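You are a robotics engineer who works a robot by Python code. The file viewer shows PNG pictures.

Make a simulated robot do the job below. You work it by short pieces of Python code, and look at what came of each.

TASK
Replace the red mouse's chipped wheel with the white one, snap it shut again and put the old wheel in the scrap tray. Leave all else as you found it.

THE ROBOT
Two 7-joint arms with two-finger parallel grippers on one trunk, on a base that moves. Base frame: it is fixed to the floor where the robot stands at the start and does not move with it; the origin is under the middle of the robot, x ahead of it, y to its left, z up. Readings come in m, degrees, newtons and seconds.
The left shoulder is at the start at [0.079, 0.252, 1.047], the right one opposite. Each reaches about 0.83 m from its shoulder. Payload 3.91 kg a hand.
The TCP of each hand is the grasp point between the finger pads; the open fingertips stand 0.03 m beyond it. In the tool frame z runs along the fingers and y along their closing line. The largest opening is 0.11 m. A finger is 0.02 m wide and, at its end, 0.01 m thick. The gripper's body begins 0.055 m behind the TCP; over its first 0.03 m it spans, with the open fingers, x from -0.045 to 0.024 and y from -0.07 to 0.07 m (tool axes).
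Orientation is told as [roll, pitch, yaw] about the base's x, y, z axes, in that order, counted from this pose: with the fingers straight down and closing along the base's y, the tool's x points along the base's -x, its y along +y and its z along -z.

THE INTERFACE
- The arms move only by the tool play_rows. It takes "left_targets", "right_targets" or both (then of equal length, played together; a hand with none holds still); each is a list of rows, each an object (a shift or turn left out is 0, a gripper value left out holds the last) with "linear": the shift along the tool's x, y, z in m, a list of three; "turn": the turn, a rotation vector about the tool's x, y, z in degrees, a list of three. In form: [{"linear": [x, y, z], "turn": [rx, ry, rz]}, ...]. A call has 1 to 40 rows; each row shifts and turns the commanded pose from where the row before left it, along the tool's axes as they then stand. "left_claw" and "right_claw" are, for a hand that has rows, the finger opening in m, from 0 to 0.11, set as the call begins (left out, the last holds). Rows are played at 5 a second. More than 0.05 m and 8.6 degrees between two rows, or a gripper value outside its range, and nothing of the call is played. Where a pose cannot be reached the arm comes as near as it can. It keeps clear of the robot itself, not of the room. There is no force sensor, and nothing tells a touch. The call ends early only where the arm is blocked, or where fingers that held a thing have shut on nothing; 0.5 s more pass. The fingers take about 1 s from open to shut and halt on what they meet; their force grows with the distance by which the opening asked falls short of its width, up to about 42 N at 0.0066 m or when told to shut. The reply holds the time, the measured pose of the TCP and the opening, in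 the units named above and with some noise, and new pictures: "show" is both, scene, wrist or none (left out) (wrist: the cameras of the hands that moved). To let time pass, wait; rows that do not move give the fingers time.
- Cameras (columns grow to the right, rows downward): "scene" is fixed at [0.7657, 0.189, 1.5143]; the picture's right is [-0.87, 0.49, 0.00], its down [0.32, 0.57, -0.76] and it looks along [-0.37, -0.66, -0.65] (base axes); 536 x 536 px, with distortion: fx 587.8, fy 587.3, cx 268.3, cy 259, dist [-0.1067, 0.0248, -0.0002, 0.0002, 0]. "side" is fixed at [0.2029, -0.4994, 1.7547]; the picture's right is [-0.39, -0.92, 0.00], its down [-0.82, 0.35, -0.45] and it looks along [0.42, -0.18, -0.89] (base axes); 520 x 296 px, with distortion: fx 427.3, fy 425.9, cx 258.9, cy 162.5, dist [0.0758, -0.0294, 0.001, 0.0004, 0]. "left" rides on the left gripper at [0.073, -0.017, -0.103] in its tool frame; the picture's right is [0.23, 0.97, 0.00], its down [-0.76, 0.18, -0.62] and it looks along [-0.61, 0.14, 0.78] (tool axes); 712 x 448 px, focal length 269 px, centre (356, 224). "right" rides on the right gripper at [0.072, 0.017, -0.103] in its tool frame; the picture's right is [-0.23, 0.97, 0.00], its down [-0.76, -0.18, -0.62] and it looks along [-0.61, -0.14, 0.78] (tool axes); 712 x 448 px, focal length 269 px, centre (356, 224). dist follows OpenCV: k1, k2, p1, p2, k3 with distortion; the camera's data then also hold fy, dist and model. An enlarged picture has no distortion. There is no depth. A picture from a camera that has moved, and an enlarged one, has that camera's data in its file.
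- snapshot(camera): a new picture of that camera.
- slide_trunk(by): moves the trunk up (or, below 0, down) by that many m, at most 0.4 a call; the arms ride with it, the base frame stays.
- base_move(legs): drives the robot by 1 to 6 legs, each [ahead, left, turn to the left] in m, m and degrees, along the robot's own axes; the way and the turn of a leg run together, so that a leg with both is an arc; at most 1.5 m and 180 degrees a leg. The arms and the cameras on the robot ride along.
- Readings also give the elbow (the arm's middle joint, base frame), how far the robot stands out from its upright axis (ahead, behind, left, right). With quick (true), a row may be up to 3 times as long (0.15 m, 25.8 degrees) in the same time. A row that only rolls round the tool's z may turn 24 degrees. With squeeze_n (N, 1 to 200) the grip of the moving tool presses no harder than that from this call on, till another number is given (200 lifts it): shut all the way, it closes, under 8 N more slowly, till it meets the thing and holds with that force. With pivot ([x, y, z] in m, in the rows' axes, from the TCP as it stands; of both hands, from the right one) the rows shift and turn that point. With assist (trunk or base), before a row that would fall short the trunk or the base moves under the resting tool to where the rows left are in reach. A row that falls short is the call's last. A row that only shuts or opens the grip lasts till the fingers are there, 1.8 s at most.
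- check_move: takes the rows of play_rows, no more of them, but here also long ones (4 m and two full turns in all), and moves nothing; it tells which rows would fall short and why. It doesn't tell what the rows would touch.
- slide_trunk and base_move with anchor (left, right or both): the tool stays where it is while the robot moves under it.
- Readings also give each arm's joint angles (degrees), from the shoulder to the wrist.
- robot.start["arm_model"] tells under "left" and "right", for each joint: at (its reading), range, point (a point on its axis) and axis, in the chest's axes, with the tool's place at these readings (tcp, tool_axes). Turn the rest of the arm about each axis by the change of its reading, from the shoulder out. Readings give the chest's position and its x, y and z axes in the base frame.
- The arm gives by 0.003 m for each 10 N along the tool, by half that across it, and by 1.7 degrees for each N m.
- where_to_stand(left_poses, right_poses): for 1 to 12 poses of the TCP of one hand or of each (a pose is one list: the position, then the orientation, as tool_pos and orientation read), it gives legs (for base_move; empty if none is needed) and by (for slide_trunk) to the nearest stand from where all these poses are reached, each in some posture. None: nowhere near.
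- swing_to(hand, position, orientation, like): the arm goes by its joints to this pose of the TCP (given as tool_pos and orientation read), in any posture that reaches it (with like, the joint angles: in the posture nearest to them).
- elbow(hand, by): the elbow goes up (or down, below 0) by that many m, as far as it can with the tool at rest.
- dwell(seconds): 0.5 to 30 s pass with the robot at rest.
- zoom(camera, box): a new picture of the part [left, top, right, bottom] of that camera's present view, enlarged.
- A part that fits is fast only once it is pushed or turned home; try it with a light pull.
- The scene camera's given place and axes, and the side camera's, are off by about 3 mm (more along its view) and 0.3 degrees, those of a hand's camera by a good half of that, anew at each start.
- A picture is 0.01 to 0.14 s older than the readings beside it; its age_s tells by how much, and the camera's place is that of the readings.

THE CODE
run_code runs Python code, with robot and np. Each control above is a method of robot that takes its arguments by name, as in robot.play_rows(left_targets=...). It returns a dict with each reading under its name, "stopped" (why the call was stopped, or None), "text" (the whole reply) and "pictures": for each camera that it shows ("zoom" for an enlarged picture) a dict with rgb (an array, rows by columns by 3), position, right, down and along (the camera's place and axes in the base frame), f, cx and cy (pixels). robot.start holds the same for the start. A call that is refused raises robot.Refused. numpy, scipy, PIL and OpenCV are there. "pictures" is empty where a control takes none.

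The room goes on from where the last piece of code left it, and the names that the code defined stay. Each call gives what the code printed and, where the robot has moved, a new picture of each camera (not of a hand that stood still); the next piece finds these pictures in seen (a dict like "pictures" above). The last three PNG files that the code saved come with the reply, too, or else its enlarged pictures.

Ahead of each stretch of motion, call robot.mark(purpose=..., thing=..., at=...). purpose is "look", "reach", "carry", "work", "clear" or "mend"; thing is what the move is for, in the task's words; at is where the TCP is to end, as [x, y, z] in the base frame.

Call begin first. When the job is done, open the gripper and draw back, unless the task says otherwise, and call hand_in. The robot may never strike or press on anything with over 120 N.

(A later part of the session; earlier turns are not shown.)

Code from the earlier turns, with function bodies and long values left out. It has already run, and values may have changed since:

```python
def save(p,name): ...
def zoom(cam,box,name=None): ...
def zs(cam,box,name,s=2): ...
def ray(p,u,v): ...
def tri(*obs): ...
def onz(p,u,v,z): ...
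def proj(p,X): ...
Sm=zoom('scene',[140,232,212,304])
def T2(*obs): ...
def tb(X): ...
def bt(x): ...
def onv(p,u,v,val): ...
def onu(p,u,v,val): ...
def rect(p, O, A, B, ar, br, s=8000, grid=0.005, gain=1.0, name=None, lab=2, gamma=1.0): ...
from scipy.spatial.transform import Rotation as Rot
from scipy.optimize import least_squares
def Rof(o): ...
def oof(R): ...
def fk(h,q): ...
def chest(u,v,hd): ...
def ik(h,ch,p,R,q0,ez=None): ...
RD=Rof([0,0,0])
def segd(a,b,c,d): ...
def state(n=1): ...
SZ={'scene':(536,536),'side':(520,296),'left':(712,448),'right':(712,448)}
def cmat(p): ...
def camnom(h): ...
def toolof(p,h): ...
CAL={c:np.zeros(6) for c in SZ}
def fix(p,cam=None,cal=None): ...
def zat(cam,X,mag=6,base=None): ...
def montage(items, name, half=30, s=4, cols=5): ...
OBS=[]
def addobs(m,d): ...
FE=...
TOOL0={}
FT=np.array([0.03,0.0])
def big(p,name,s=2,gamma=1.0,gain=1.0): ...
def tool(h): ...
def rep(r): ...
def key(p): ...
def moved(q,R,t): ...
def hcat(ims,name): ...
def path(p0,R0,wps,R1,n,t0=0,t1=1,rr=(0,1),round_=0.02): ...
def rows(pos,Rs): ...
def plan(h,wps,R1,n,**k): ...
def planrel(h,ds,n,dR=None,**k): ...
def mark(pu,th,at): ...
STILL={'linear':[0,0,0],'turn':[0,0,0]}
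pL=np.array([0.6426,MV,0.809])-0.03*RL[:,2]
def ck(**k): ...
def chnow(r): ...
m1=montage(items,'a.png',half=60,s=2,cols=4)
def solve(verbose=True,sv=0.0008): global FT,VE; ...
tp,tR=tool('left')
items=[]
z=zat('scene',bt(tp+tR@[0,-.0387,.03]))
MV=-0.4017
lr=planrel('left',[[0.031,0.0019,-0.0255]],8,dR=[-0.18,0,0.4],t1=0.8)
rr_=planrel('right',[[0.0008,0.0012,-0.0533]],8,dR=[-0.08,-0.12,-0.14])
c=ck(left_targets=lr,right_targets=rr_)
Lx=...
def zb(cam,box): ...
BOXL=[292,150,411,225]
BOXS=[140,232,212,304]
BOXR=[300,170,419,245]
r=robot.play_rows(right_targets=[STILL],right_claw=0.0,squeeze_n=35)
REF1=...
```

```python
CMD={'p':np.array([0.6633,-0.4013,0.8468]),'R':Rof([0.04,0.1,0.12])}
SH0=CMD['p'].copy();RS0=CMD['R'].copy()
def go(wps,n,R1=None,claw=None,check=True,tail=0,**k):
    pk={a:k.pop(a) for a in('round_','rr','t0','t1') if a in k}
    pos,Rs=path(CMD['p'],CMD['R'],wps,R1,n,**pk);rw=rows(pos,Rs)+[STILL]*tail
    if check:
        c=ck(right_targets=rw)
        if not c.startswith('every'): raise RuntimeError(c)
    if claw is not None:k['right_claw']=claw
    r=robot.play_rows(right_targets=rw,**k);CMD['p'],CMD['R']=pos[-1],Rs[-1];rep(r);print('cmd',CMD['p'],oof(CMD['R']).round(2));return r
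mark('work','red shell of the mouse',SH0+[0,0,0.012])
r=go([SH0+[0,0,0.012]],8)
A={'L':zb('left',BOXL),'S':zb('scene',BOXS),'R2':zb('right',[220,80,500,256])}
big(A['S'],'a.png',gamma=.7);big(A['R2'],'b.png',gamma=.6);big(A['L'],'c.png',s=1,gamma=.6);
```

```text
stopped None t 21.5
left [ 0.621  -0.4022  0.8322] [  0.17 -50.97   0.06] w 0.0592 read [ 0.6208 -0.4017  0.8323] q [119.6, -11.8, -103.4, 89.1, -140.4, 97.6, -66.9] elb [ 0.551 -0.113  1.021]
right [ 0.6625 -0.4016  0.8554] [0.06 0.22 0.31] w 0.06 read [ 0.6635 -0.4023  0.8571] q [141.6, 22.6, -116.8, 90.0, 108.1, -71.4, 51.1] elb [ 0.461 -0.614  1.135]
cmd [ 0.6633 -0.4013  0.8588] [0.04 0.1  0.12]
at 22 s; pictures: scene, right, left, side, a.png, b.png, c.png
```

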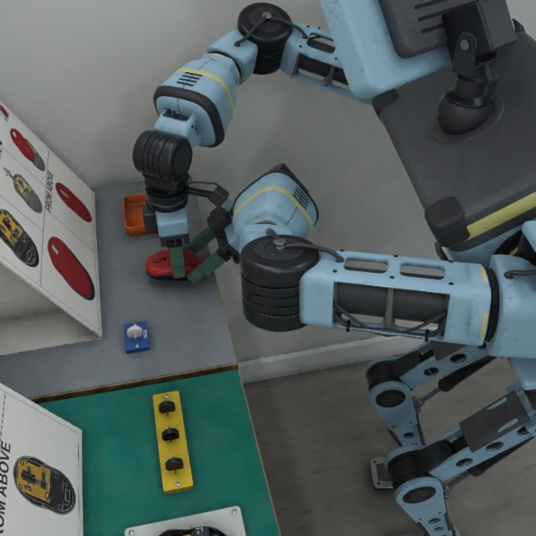

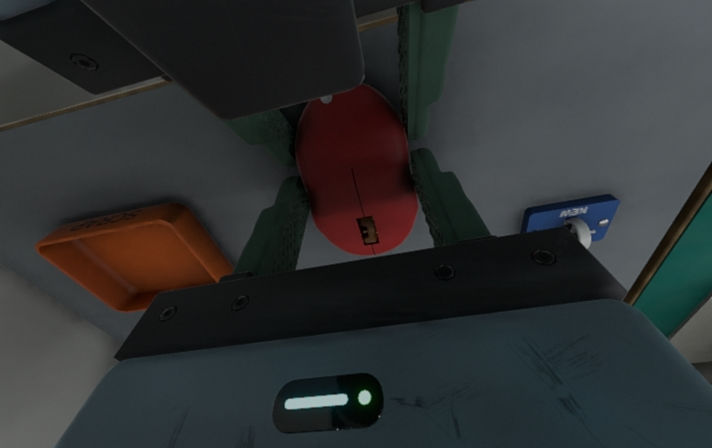

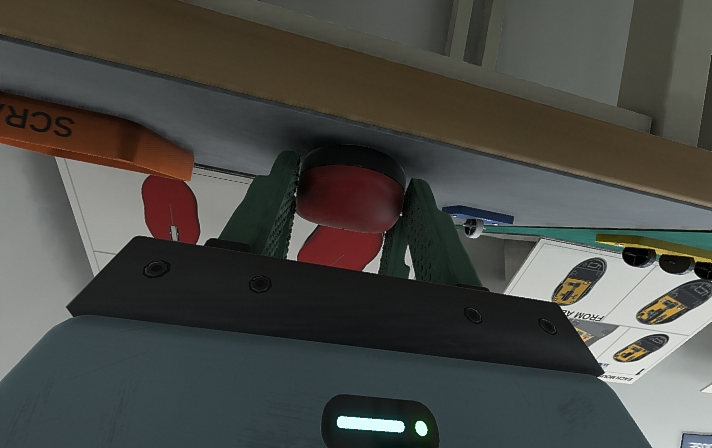

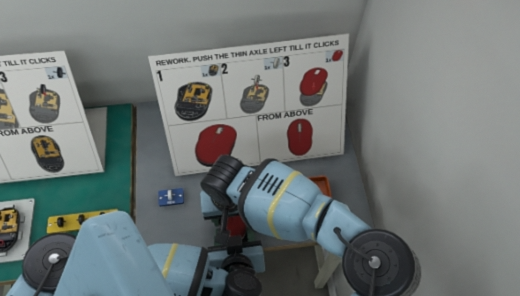

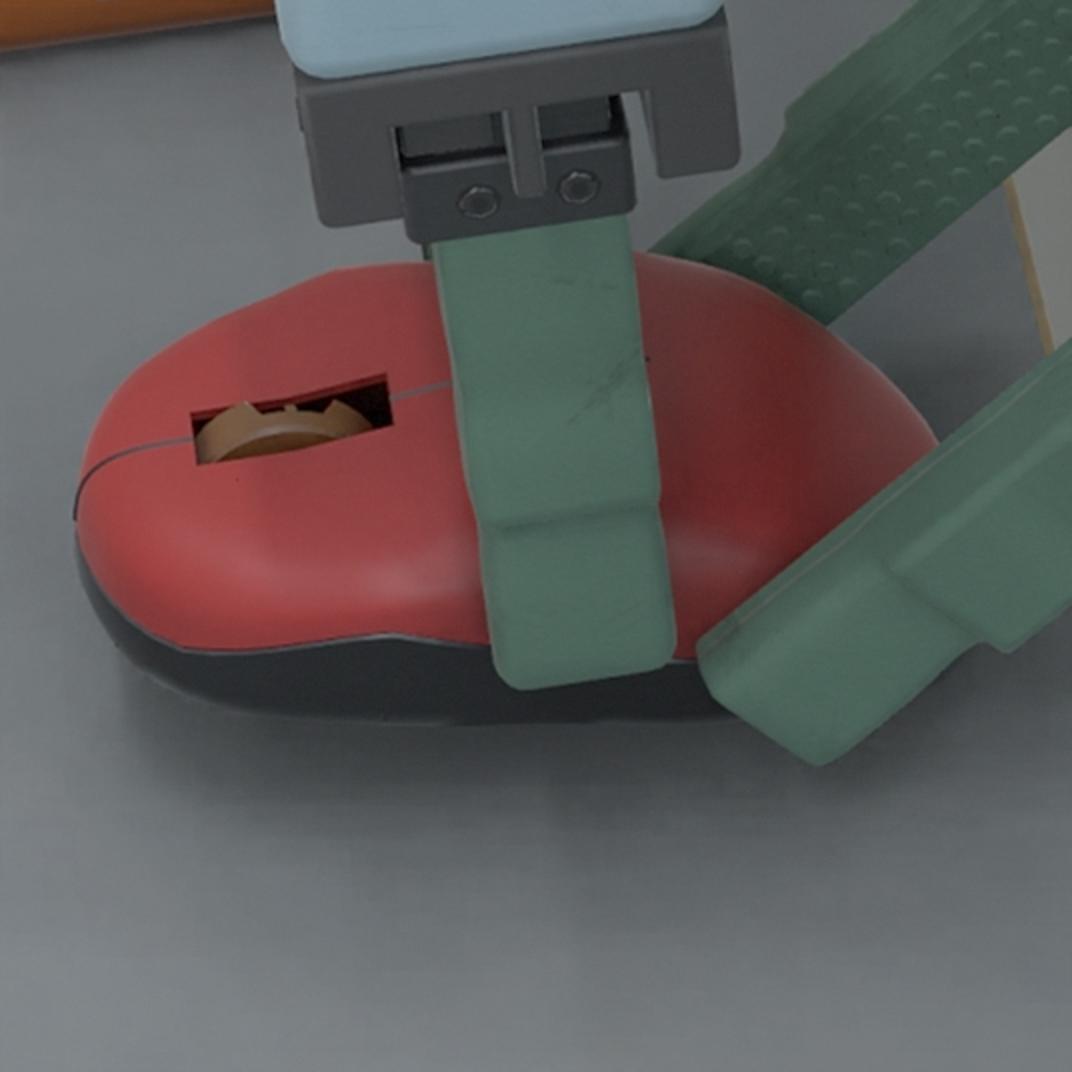

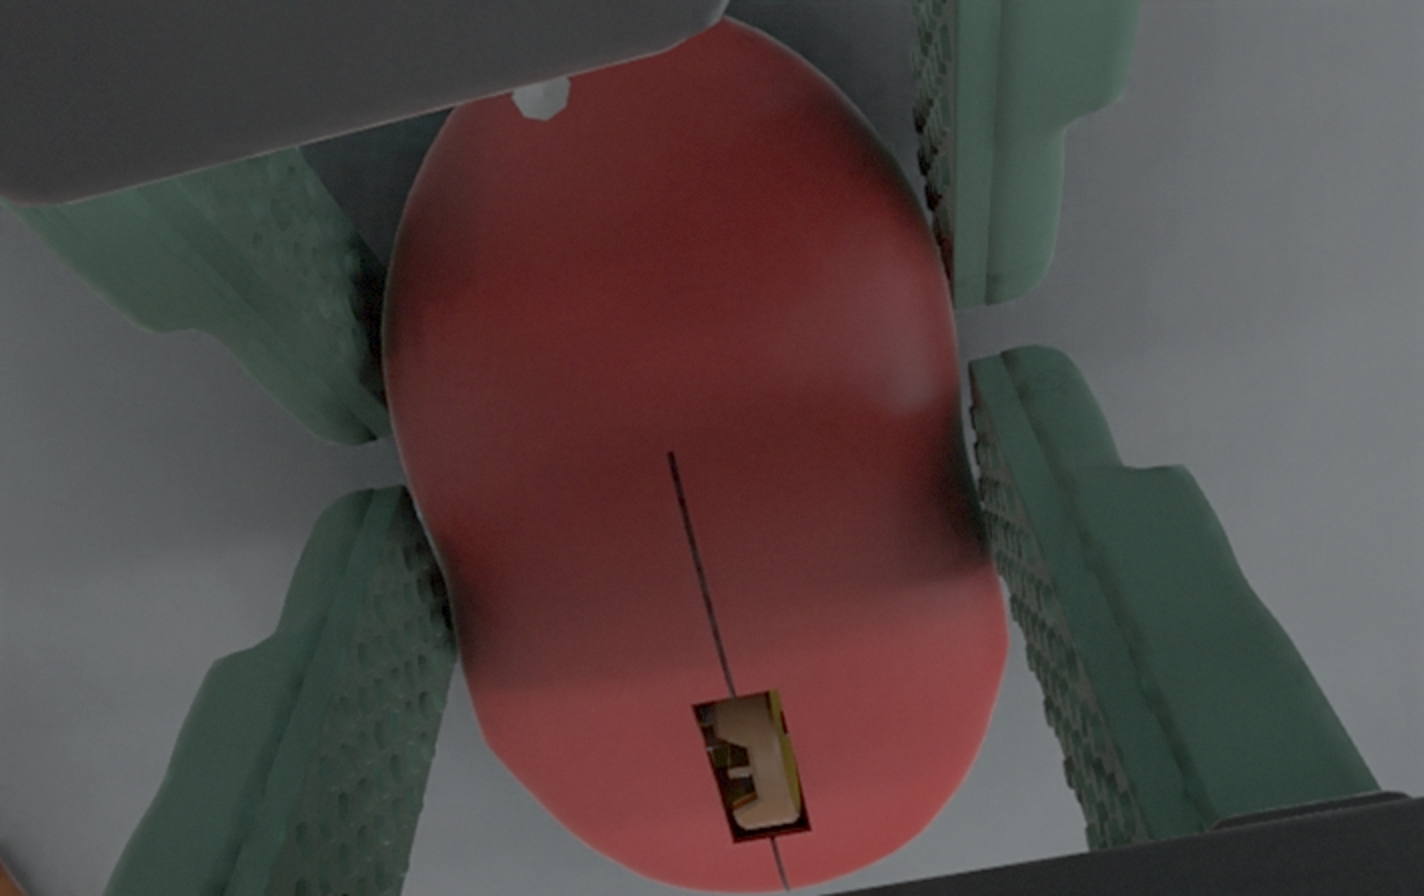

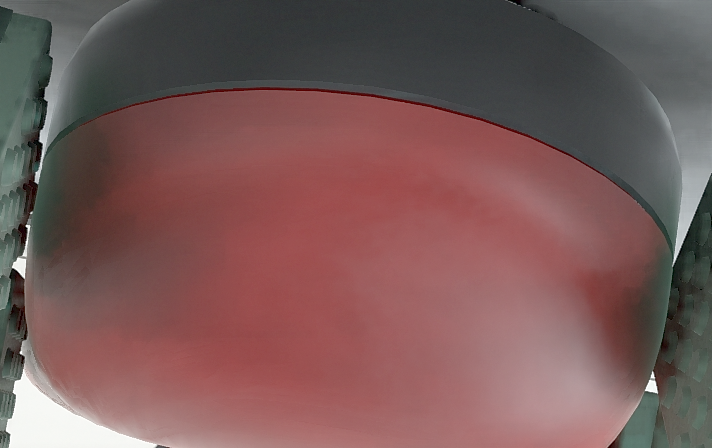

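```python
mark('work','base of the red mouse',pL+[0,0,-0.004])
RL0=Rof([0.18,-50.14,0.03]);LC={'p':pL.copy(),'R':RL0}
def goL(wps,n,R1=None,claw=None,tail=0,**k):
    pos,Rs=path(LC['p'],LC['R'],wps,R1,n);rw=rows(pos,Rs)+[STILL]*tail
    if claw is not None:k['left_claw']=claw
    r=robot.play_rows(left_targets=rw,**k);LC['p'],LC['R']=pos[-1],Rs[-1];rep(r);return r
r=goL([pL+[0,0,-0.004]],5)
def look():
    A={'L':zb('left',[262,125,441,238]),'S':zb('scene',BOXS),'R2':zb('right',[220,80,500,256])}
    big(A['S'],'a.png',s=1,gamma=.7);big(A['R2'],'b.png',s=1,gamma=.6);big(A['L'],'c.png',s=1,gamma=.6);return A
A=look()
```

```text
stopped None t 22.6
left [ 0.6205 -0.4015  0.8329] [ -0.01 -51.48   0.29] w 0.0592 read [ 0.6206 -0.4015  0.8318] q [119.5, -11.9, -103.7, 89.1, -140.8, 97.7, -66.6] elb [ 0.552 -0.11   1.026]
right [ 0.6625 -0.4015  0.8554] [0.05 0.31 0.31] w 0.06 read [ 0.6634 -0.4021  0.8571] q [141.5, 22.6, -116.8, 89.9, 108.2, -71.5, 51.0] elb [ 0.458 -0.614  1.135]
at 23 s; pictures: scene, side, a.png, b.png, c.png
```

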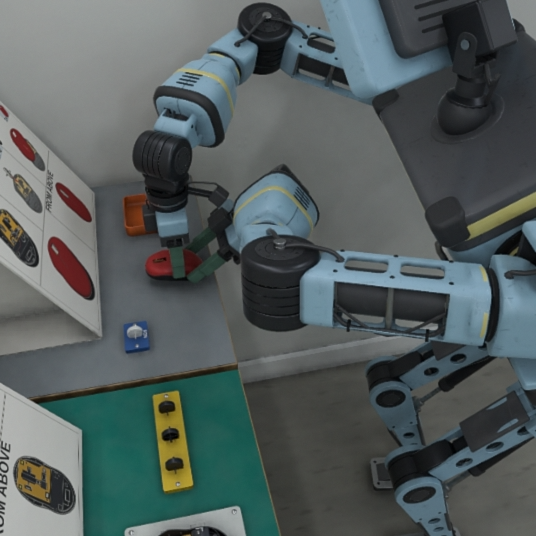

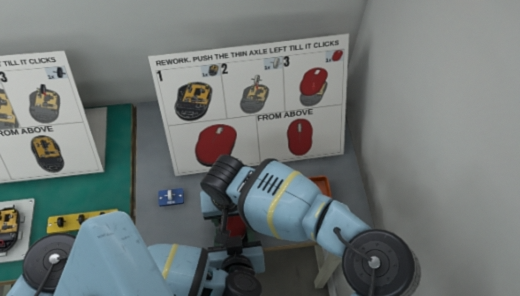

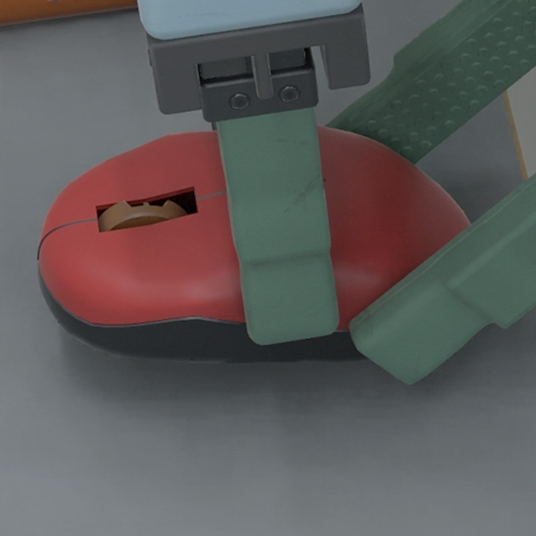

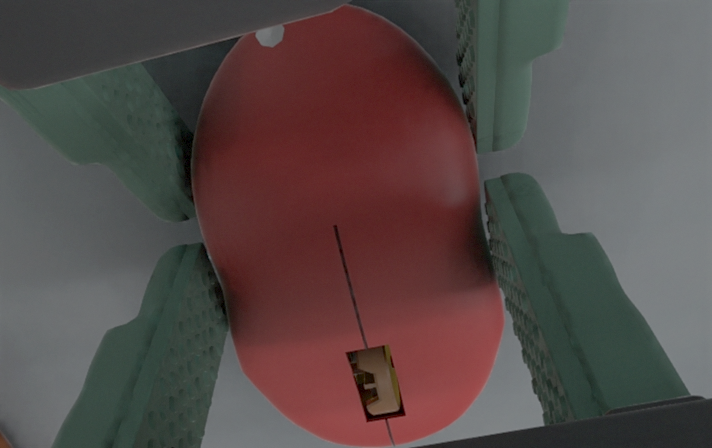

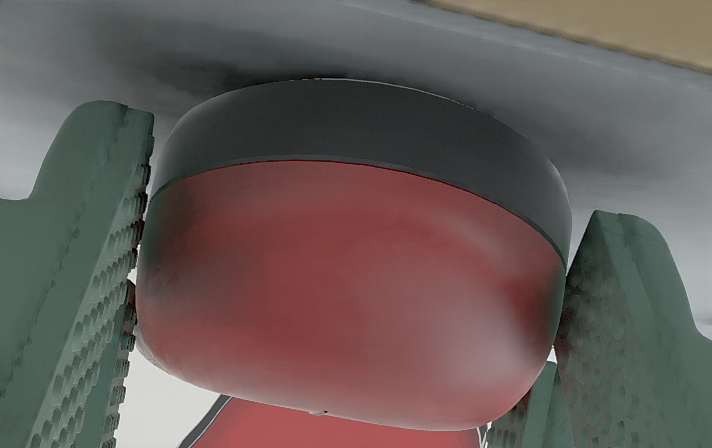

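```python
LC={'p':np.array([0.6205,-0.4015,0.8325]),'R':Rof([0,-51.48,0.29])}
mark('work','base of the red mouse',LC['p']+[0,0,-0.009])
r=goL([LC['p']+[0,0,-0.009]],7,R1=RL0)
print(r['text'])
A=look()
```

```text
stopped None t 24.2
left [ 0.6196 -0.4014  0.8262] [ -0.03 -50.58   0.06] w 0.0591 read [ 0.6194 -0.4021  0.8257] q [119.1, -11.7, -103.8, 88.9, -140.7, 96.9, -66.8] elb [ 0.552 -0.11   1.018]
right [ 0.6617 -0.4017  0.8565] [-0.07  0.15  0.17] w 0.06 read [ 0.6632 -0.4022  0.8572] q [141.6, 22.5, -116.9, 89.9, 108.1, -71.5, 51.2] elb [ 0.458 -0.614  1.135]
t: 24.2
left_tool_pos: [0.4846, -0.5573, 0.8257]
left_orientation: [0.0, -50.7, -15.9]
left_gripper_width: 0.0591
left_joint angles: [119.1, -11.7, -103.8, 88.9, -140.7, 96.9, -66.8]
left_elbow: [0.5004, -0.2575, 1.0176]
right_tool_pos: [0.5267, -0.5694, 0.8572]
right_orientation: [-0.1, 0.1, -15.7]
right_gripper_width: 0.06
right_joint angles: [141.6, 22.5, -116.9, 89.9, 108.1, -71.5, 51.2]
right_elbow: [0.2709, -0.716, 1.1354]
left joints allow a turn about the tool's z of: [40.0, -250.0]
trunk travel left (down, up): [-0.31, 0.204]
robot x, y, heading: [0.0718, -0.2308, -24.7]
stands out: [0.605, 0.315, 0.317, 0.431]
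chest position: [0.1279, -0.259, 1.06]
chest axes: [[0.76, -0.3535, -0.5454], [0.4216, 0.9068, -0.0002], [0.4947, -0.2298, 0.8382]]
at 24 s; pictures: scene, left, side, a.png, b.png, c.png
```

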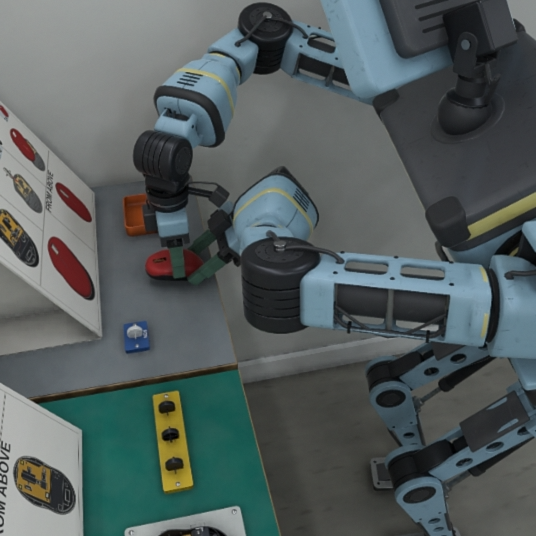

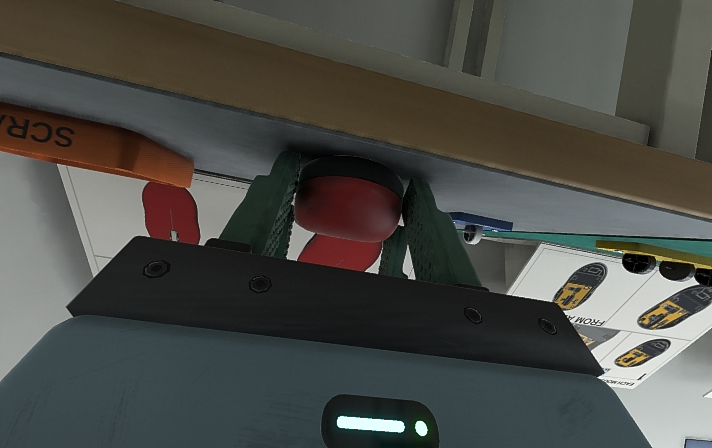

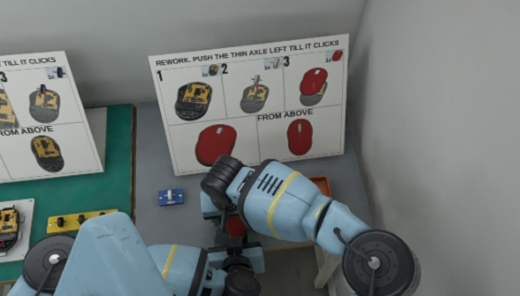

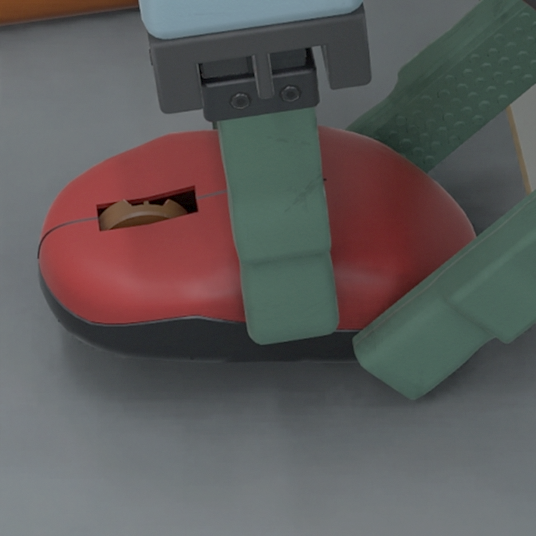

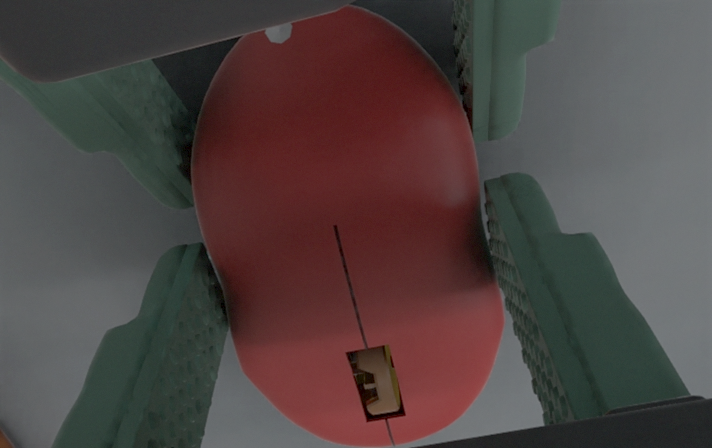

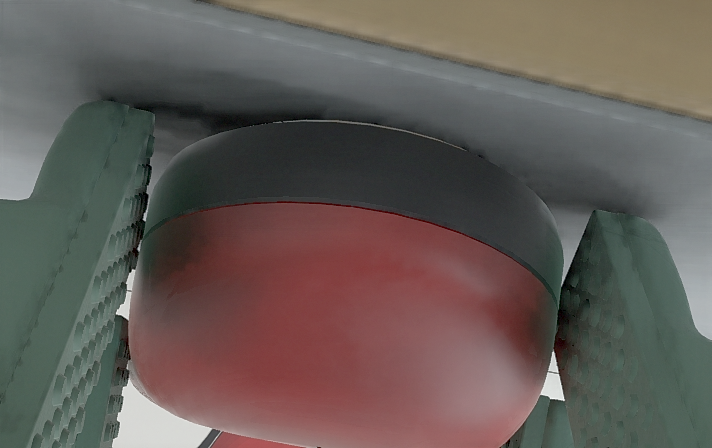

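```python
def sync(r):
    for h,C in(('left',LC),('right',CMD)):
        p,R=tool(h);C['p']=(p+tb(r[h+'_tool_pos']))/2;C['R']=R
sync(r)
lr=[STILL]*2+rows(*path(LC['p'],LC['R'],[LC['p']+[0,0,-0.007]],None,7))
rr_=[STILL]*2+rows(*path(CMD['p'],CMD['R'],[CMD['p']+[-0.0008,0,0.008]],None,7))
mark('work','red shell of the mouse',CMD['p']+[-0.0008,0,0.008])
r=robot.play_rows(left_targets=lr,right_targets=rr_,left_claw=0,right_claw=0,squeeze_n=200);rep(r)
A=look()
```

```text
stopped None t 26.4
left [ 0.6186 -0.4021  0.8266] [ -0.26 -51.14   0.54] w 0.0585 read [ 0.6188 -0.4014  0.8263] q [118.8, -12.1, -104.1, 88.5, -141.0, 97.1, -66.5] elb [ 0.55  -0.114  1.014]
right [ 0.6616 -0.3995  0.8706] [ 0.02 -0.13  0.14] w 0.0601 read [ 0.6612 -0.3998  0.8701] q [142.9, 22.5, -116.6, 89.9, 109.2, -72.1, 51.0] elb [ 0.455 -0.614  1.142]
at 26 s; pictures: scene, right, side, a.png, b.png, c.png
```

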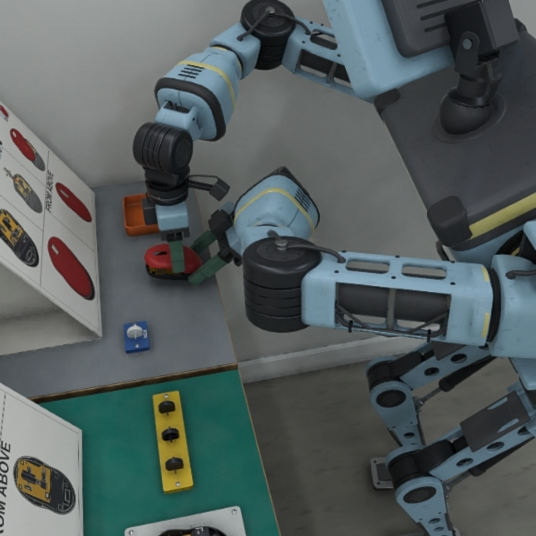

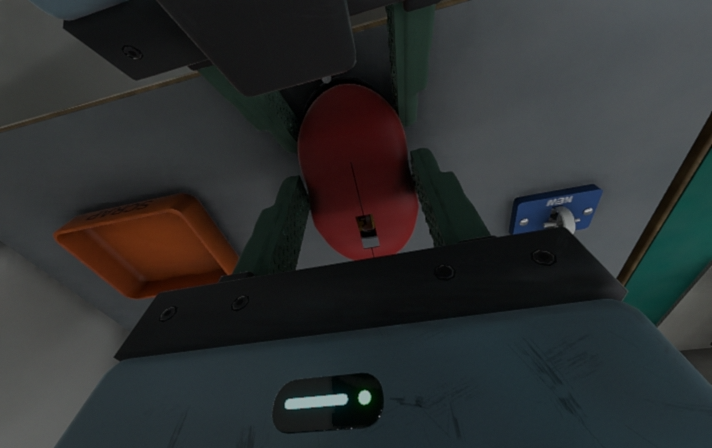

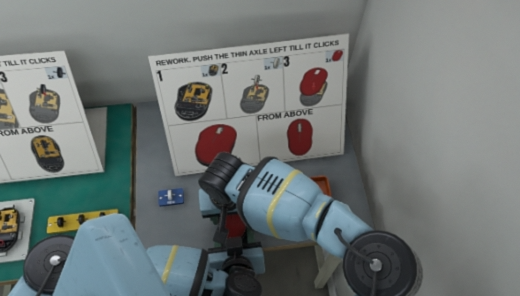

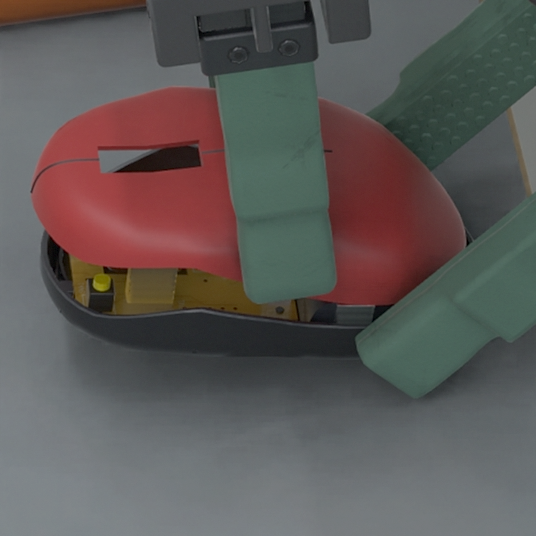

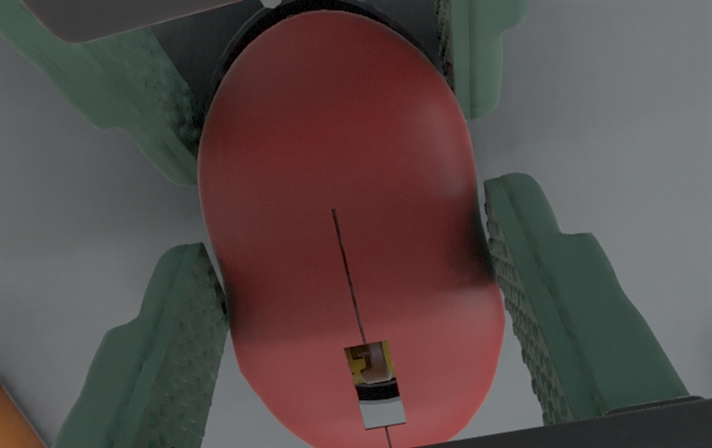

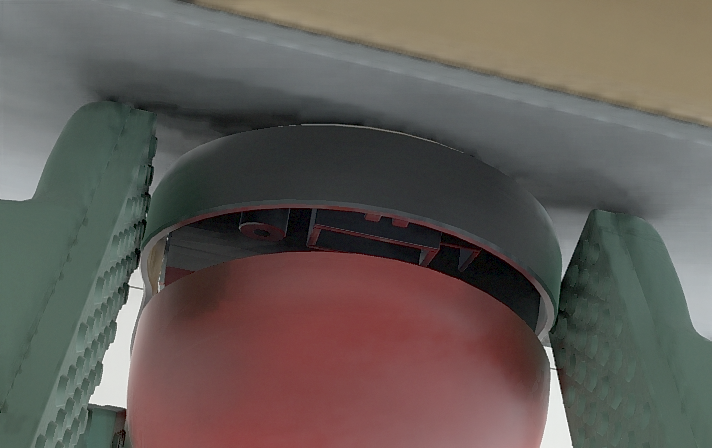

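```python
print(r['text'])
SHF={k:tb(FE[k]) for k in('FL','FR','BL','BR','line')};SC=np.array([0.666,MV,0.82])
def fitpose(model,obs,C=SC,sv=0.0008,x0=None):
    ks=sorted({key(p) for _,p,_,_ in obs if p['cam'] in('left','right')})
    def f(x):
        R=Rot.from_rotvec(x[3:6]).as_matrix();res=[]
        for n,p,u,v in obs:
            q=fix(p)
            if key(p) in ks:i=ks.index(key(p));q['position']=q['position']+bt(x[6+3*i:9+3*i])
            X=bt(C+x[:3]+R@(model[n]-C)) if n in model else FE[n]
            res.append((proj(q,X)-[u,v])/0.7)
        return np.concatenate(res+[x[6:]/sv])
    x=np.zeros(6+3*len(ks))
    if x0 is not None:x[:len(x0)]=x0
    s=least_squares(f,x,x_scale=1e-3);sd=np.sqrt(np.diag(np.linalg.inv(s.jac.T@s.jac)))
    print('t mm',(s.x[:3]*1000).round(2),'rot',np.degrees(s.x[3:6]).round(2),'sd',(sd[:3]*1000).round(2),np.degrees(sd[3:6]).round(2),'view err',(s.x[6:]*1000).round(2),'rms',np.sqrt(np.mean(s.fun**2)).round(2))
    return s.x[:3],Rot.from_rotvec(s.x[3:6]).as_matrix(),s.x[6:]
o=[(n,A['S'],*uv) for n,uv in dict(FL=(100,173),FR=(98.5,147),BL=(202,166),BR=(198.5,140),line=(332,151)).items()]+[(n,A['R2'],*uv) for n,uv in dict(FL=(405.5,423),FR=(362.5,430),BL=(388,340.5),BR=(344,347.5),line=(333.5,209)).items()]
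t,Rs_,e=fitpose(SHF,o)
tp,tR=tool('right');tp=tp+e;print(tp)
for n,X in [('nose',[0.7195,MV,0.8115]),('tail',[0.6135,MV,0.809]),('side',[0.649,MV+.03,0.8127])]:print(n,SC+t+Rs_@(np.array(X)-SC))
print('nose rim',tb(onv(fix(Sm),92/2,628/2,MV)),'tail rim',tb(onv(fix(Sm),962/2,512/2,MV)))
print('tail rim (left cam)',tb(onu(fix(Lx),690/2,337/2,0.6135)))
```

```text
t: 26.4
left_tool_pos: [0.4842, -0.5564, 0.8263]
left_orientation: [-0.1, -51.2, -15.5]
left_gripper_width: 0.0585
left_joint angles: [118.8, -12.1, -104.1, 88.5, -141.0, 97.1, -66.5]
left_elbow: [0.4969, -0.2608, 1.0139]
right_tool_pos: [0.5254, -0.5666, 0.8701]
right_orientation: [0.0, -0.2, -15.9]
right_gripper_width: 0.0601
right_joint angles: [142.9, 22.5, -116.6, 89.9, 109.2, -72.1, 51.0]
right_elbow: [0.2684, -0.7159, 1.1422]
left joints allow a turn about the tool's z of: [40.0, -250.0]
right joints allow a turn about the tool's z of: [130.0, -220.0]
trunk travel left (down, up): [-0.31, 0.204]
robot x, y, heading: [0.0719, -0.2309, -24.7]
stands out: [0.603, 0.316, 0.318, 0.431]
chest position: [0.1257, -0.2578, 1.0589]
chest axes: [[0.7609, -0.3542, -0.5437], [0.4216, 0.9068, -0.0007], [0.4932, -0.2287, 0.8393]]
t mm [-1.54  2.24 21.59] rot [ -0.34 -19.71  -0.63] sd [0.1  0.69 0.56] [1.   0.31 0.2 ] view err [ 0.47 -0.14  0.11] rms 0.91
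[ 0.662  -0.3997  0.8707]
nose [ 0.7177 -0.4     0.8516]
tail [ 0.6187 -0.399   0.8135]
side [ 0.6513 -0.3694  0.8289]
nose rim [ 0.7188 -0.4017  0.8112] tail rim [ 0.6135 -0.4017  0.8086]
tail rim (left cam) [ 0.6135 -0.4078  0.813 ]
at 26 s; pictures: none, as the robot has not moved
```

```python
sync(r);CMD['p']=tp.copy()
PARK=np.array([0.672,-0.313,0.8362])
pos,Rs=path(CMD['p'],CMD['R'],[[0.670,-0.400,0.908],[0.672,-0.313,0.908],[0.672,-0.313,0.860]],RS0,14,round_=0.022)
rr_=rows(pos,Rs)
lr=rows(*path(LC['p'],LC['R'],[LC['p']+[0,0,0.001]],None,14,t1=0.25))
c=ck(left_targets=lr+[STILL],right_targets=rr_+[{'linear':[0,0,0.025]}]);print(c)
if c.startswith('every'):
    mark('carry','red shell of the mouse',PARK)
    r=robot.play_rows(left_targets=lr,right_targets=rr_,left_claw=0.063);rep(r);CMD['p'],CMD['R']=pos[-1],Rs[-1]
    print(r['chest position'])
    big(zb('scene',[120,220,230,330]),'a.png',gamma=.7);big(zb('left',[262,105,530,274]),'b.png',s=1,gamma=.6)
```

```text
right hand would fall short: row 13, 15 (row 13: the arm would meet the other arm; short by 0.006 m and 0.0 degrees; another posture of the arm reaches the last pose; with assist the robot looks for a place from which the rows are in reach)
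at 26 s; pictures: scene, side
```

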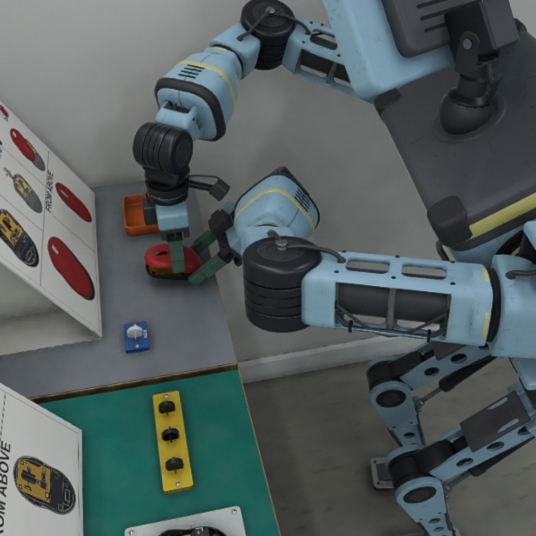

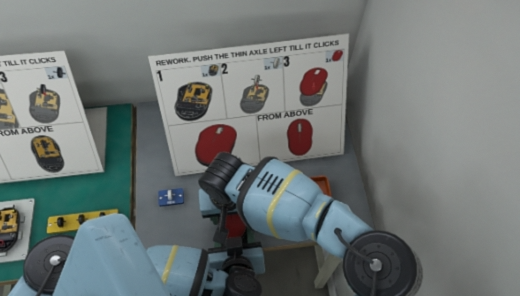

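```python
def ckto(wps,R1,n=20):
    pos,Rs=path(CMD['p'],CMD['R'],wps,R1,n,rr=(0.1,0.6));return ck(right_targets=rows(pos,Rs))[:150]
for u,v,yaw in [(0.68,-0.318,0),(0.69,-0.322,0),(0.70,-0.325,0),(0.733,-0.342,0),(0.672,-0.313,-15),(0.672,-0.305,20),(0.672,-0.30,35),(0.672,-0.30,50),(0.725,-0.478,0)]:
    print(u,v,yaw,ckto([[0.670,-0.400,0.908],[u,v,0.908],[u,v,0.835]],Rof([0,0,yaw])))
print('holder',ckto([[0.670,-0.400,0.9],[0.746,-0.262,0.9],[0.746,-0.262,0.848]],RD))
for ro in (0,-15,-22):
    print('tray',ro,ckto([[0.670,-0.400,0.9],[0.705,-0.555,0.89],[0.705,-0.555,0.848]],Rof([ro,0,0])))
    q,e,PP=ik('right',chnow(r),np.array([0.705,-0.555,0.85]),Rof([ro,0,0]),np.array(r['right_joint angles']));print(q.round(0),PP[3],Rof([ro,0,0])[:,2])
```

```text
0.68 -0.318 0 every row is in reach
0.69 -0.322 0 every row is in reach
0.7 -0.325 0 every row is in reach
0.733 -0.342 0 every row is in reach
0.672 -0.313 -15 every row is in reach
0.672 -0.305 20 every row is in reach
0.672 -0.3 35 every row is in reach
0.672 -0.3 50 every row is in reach
0.725 -0.478 0 every row is in reach
holder every row is in reach
tray 0 every row is in reach
[ 139.   33. -119.   75.  108.  -74.   27.] [ 0.427  -0.6671  1.1135] [ 0.  0. -1.]
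tray -15 every row is in reach
[ 142.   27. -126.   77.  101.  -77.   36.] [ 0.4434 -0.6362  1.1326] [ 0.     -0.2588 -0.9659]
tray -22 every row is in reach
[ 143.   23. -129.   78.   98.  -79.   39.] [ 0.4515 -0.6193  1.1384] [ 0.     -0.3746 -0.9272]
at 26 s; pictures: scene, side
```

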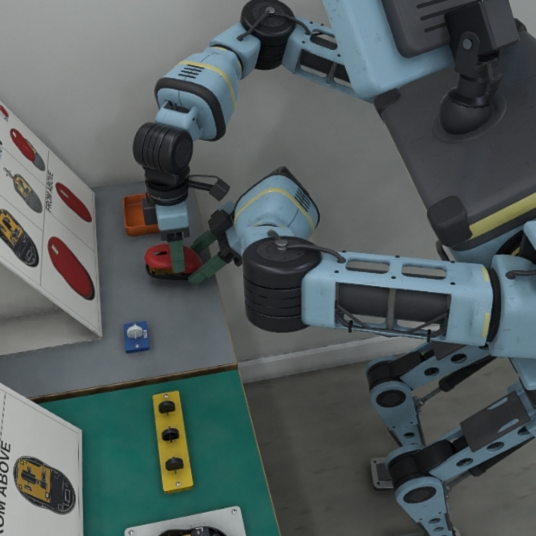

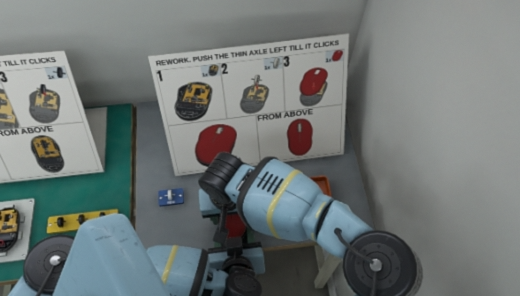

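```python
PARK=np.array([0.683,-0.319,0.8362]);RP=Rof([0,0,-6])
print(ckto([[0.670,-0.400,0.908],[0.677,-0.3185,0.908],[0.677,-0.3185,0.835]],RP))
pos,Rs=path(CMD['p'],CMD['R'],[[0.670,-0.400,0.908],[0.683,-0.319,0.908],[0.683,-0.319,0.861]],RP,14,round_=0.022,rr=(0.2,0.8))
rr_=rows(pos,Rs)
c=ck(left_targets=lr+[STILL],right_targets=rr_+[{'linear':[0,0,0.025]}]);print(c)
if c.startswith('every'):
    mark('carry','red shell of the mouse',PARK)
    r=robot.play_rows(left_targets=lr,right_targets=rr_,left_claw=0.063);rep(r);CMD['p'],CMD['R']=pos[-1],Rs[-1]
    print(r['chest position'])
    big(zb('scene',[120,220,230,330]),'a.png',gamma=.7);big(zb('left',[262,105,530,274]),'b.png',s=1,gamma=.6)
```

```text
every row is in reach
every row is in reach
stopped None t 30.0
left [ 0.6183 -0.4032  0.8267] [ -0.1  -50.92  -0.03] w 0.0659 read [ 0.6191 -0.4034  0.8257] q [118.9, -12.1, -104.1, 88.5, -140.9, 96.8, -66.8] elb [ 0.546 -0.116  1.019]
right [ 0.6833 -0.3207  0.8577] [-0.03 -0.   -6.1 ] w 0.0601 read [ 0.6818 -0.3201  0.8575] q [139.4, 9.3, -115.2, 78.7, 111.3, -72.3, 59.5] elb [ 0.486 -0.541  1.129]
[0.1256, -0.2581, 1.059]
at 30 s; pictures: scene, right, left, side, a.png, b.png
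```

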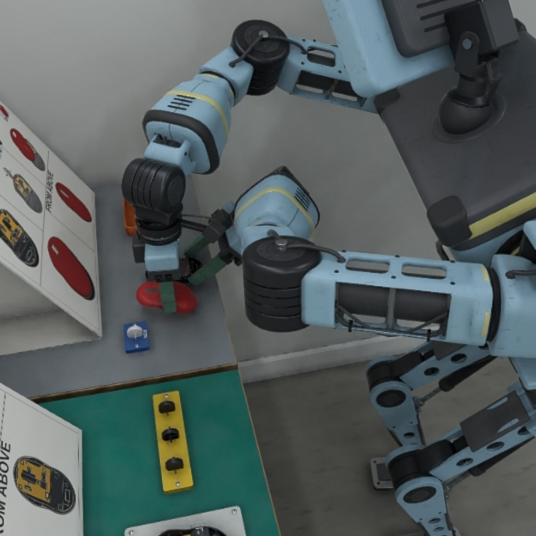

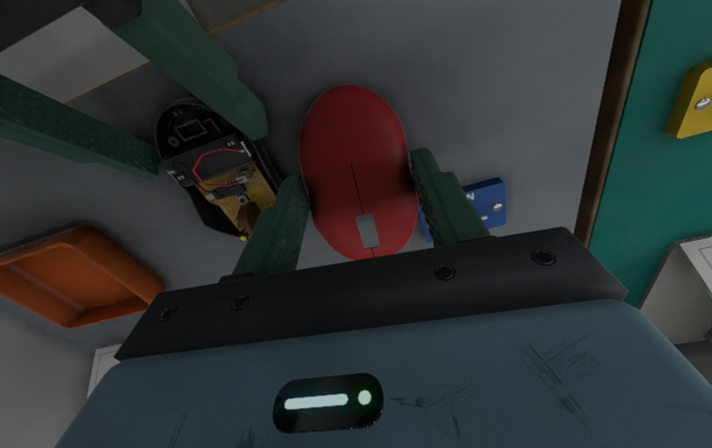

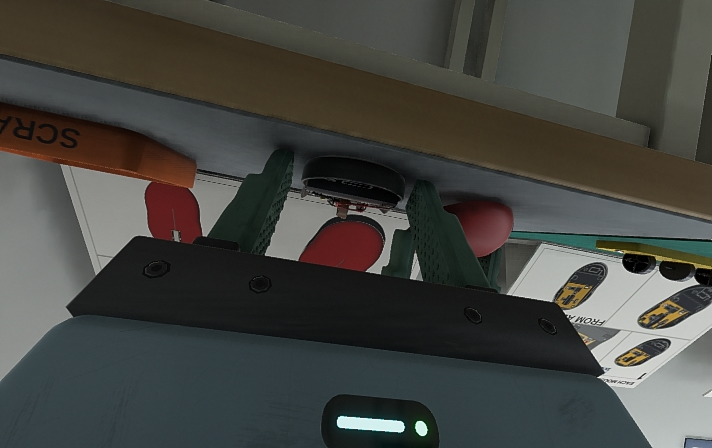

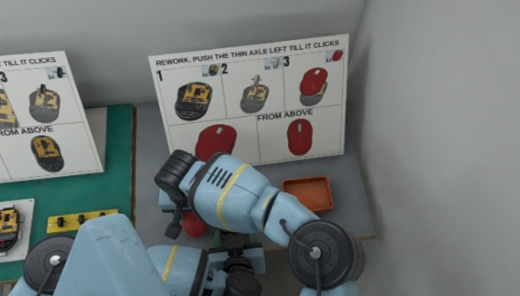

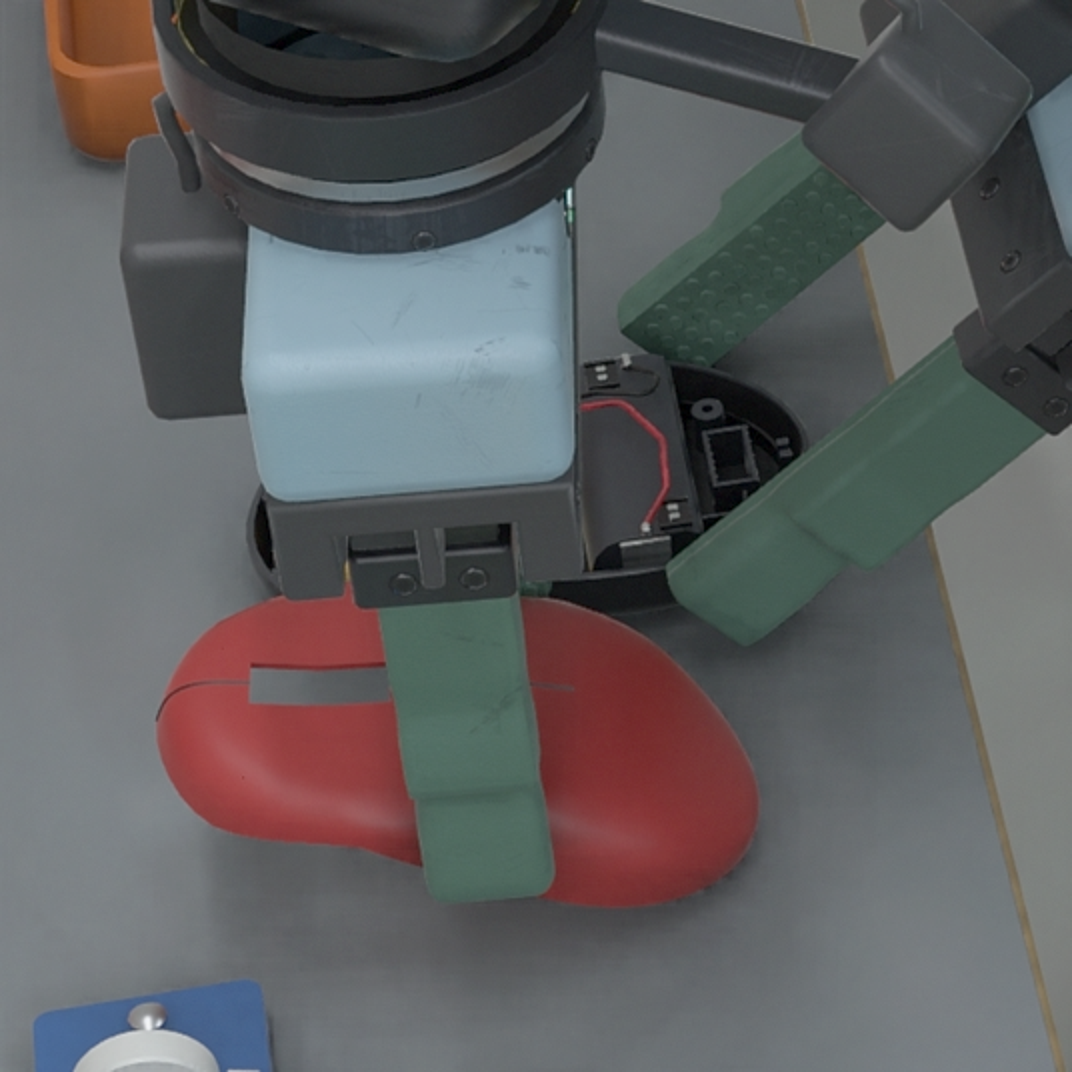

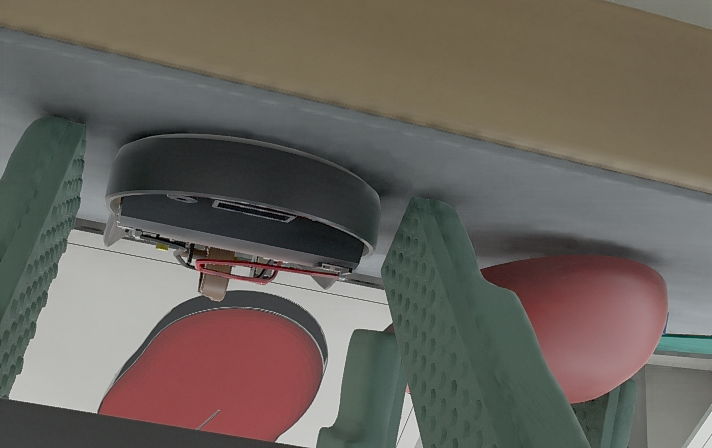

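```python
CMD['p']=np.array([0.6826,-0.3204,0.8575]);LC['p'],LC['R']=tool('left')
PARK=np.array([0.683,-0.3195,0.8364])
pos,Rs=path(CMD['p'],CMD['R'],[PARK],RP,8);rr_=rows(pos,Rs)
lr=rows(*path(LC['p'],LC['R'],[LC['p']+[0.001,0.001,0.0015]],Rof([0,-50,0]),8,t1=0.25))
mark('carry','red shell of the mouse',PARK)
r=robot.play_rows(left_targets=lr,right_targets=rr_,left_claw=0.0,squeeze_n=30);rep(r);CMD['p'],CMD['R']=pos[-1],Rs[-1]
P1={'S':zb('scene',[128,262,208,342]),'R2':zb('right',[220,80,500,256])}
big(P1['S'],'a.png',gamma=.7);big(P1['R2'],'b.png',gamma=.6);big(zb('left',[262,105,530,274]),'c.png',s=1,gamma=.6);
```

```text
stopped None t 33.4
left [ 0.6167 -0.4008  0.8276] [ -0.15 -49.69   0.6 ] w 0.0002 read [ 0.6179 -0.4015  0.826 ] q [119.0, -11.7, -103.4, 88.7, -139.7, 97.0, -66.9] elb [ 0.549 -0.109  1.019]
right [ 0.6846 -0.3194  0.8373] [-0.02 -0.04 -6.14] w 0.06 read [ 0.6842 -0.3195  0.837 ] q [138.2, 8.6, -117.1, 78.4, 110.8, -69.8, 59.6] elb [ 0.492 -0.538  1.122]
at 33 s; pictures: scene, right, left, side, a.png, b.png, c.png
```

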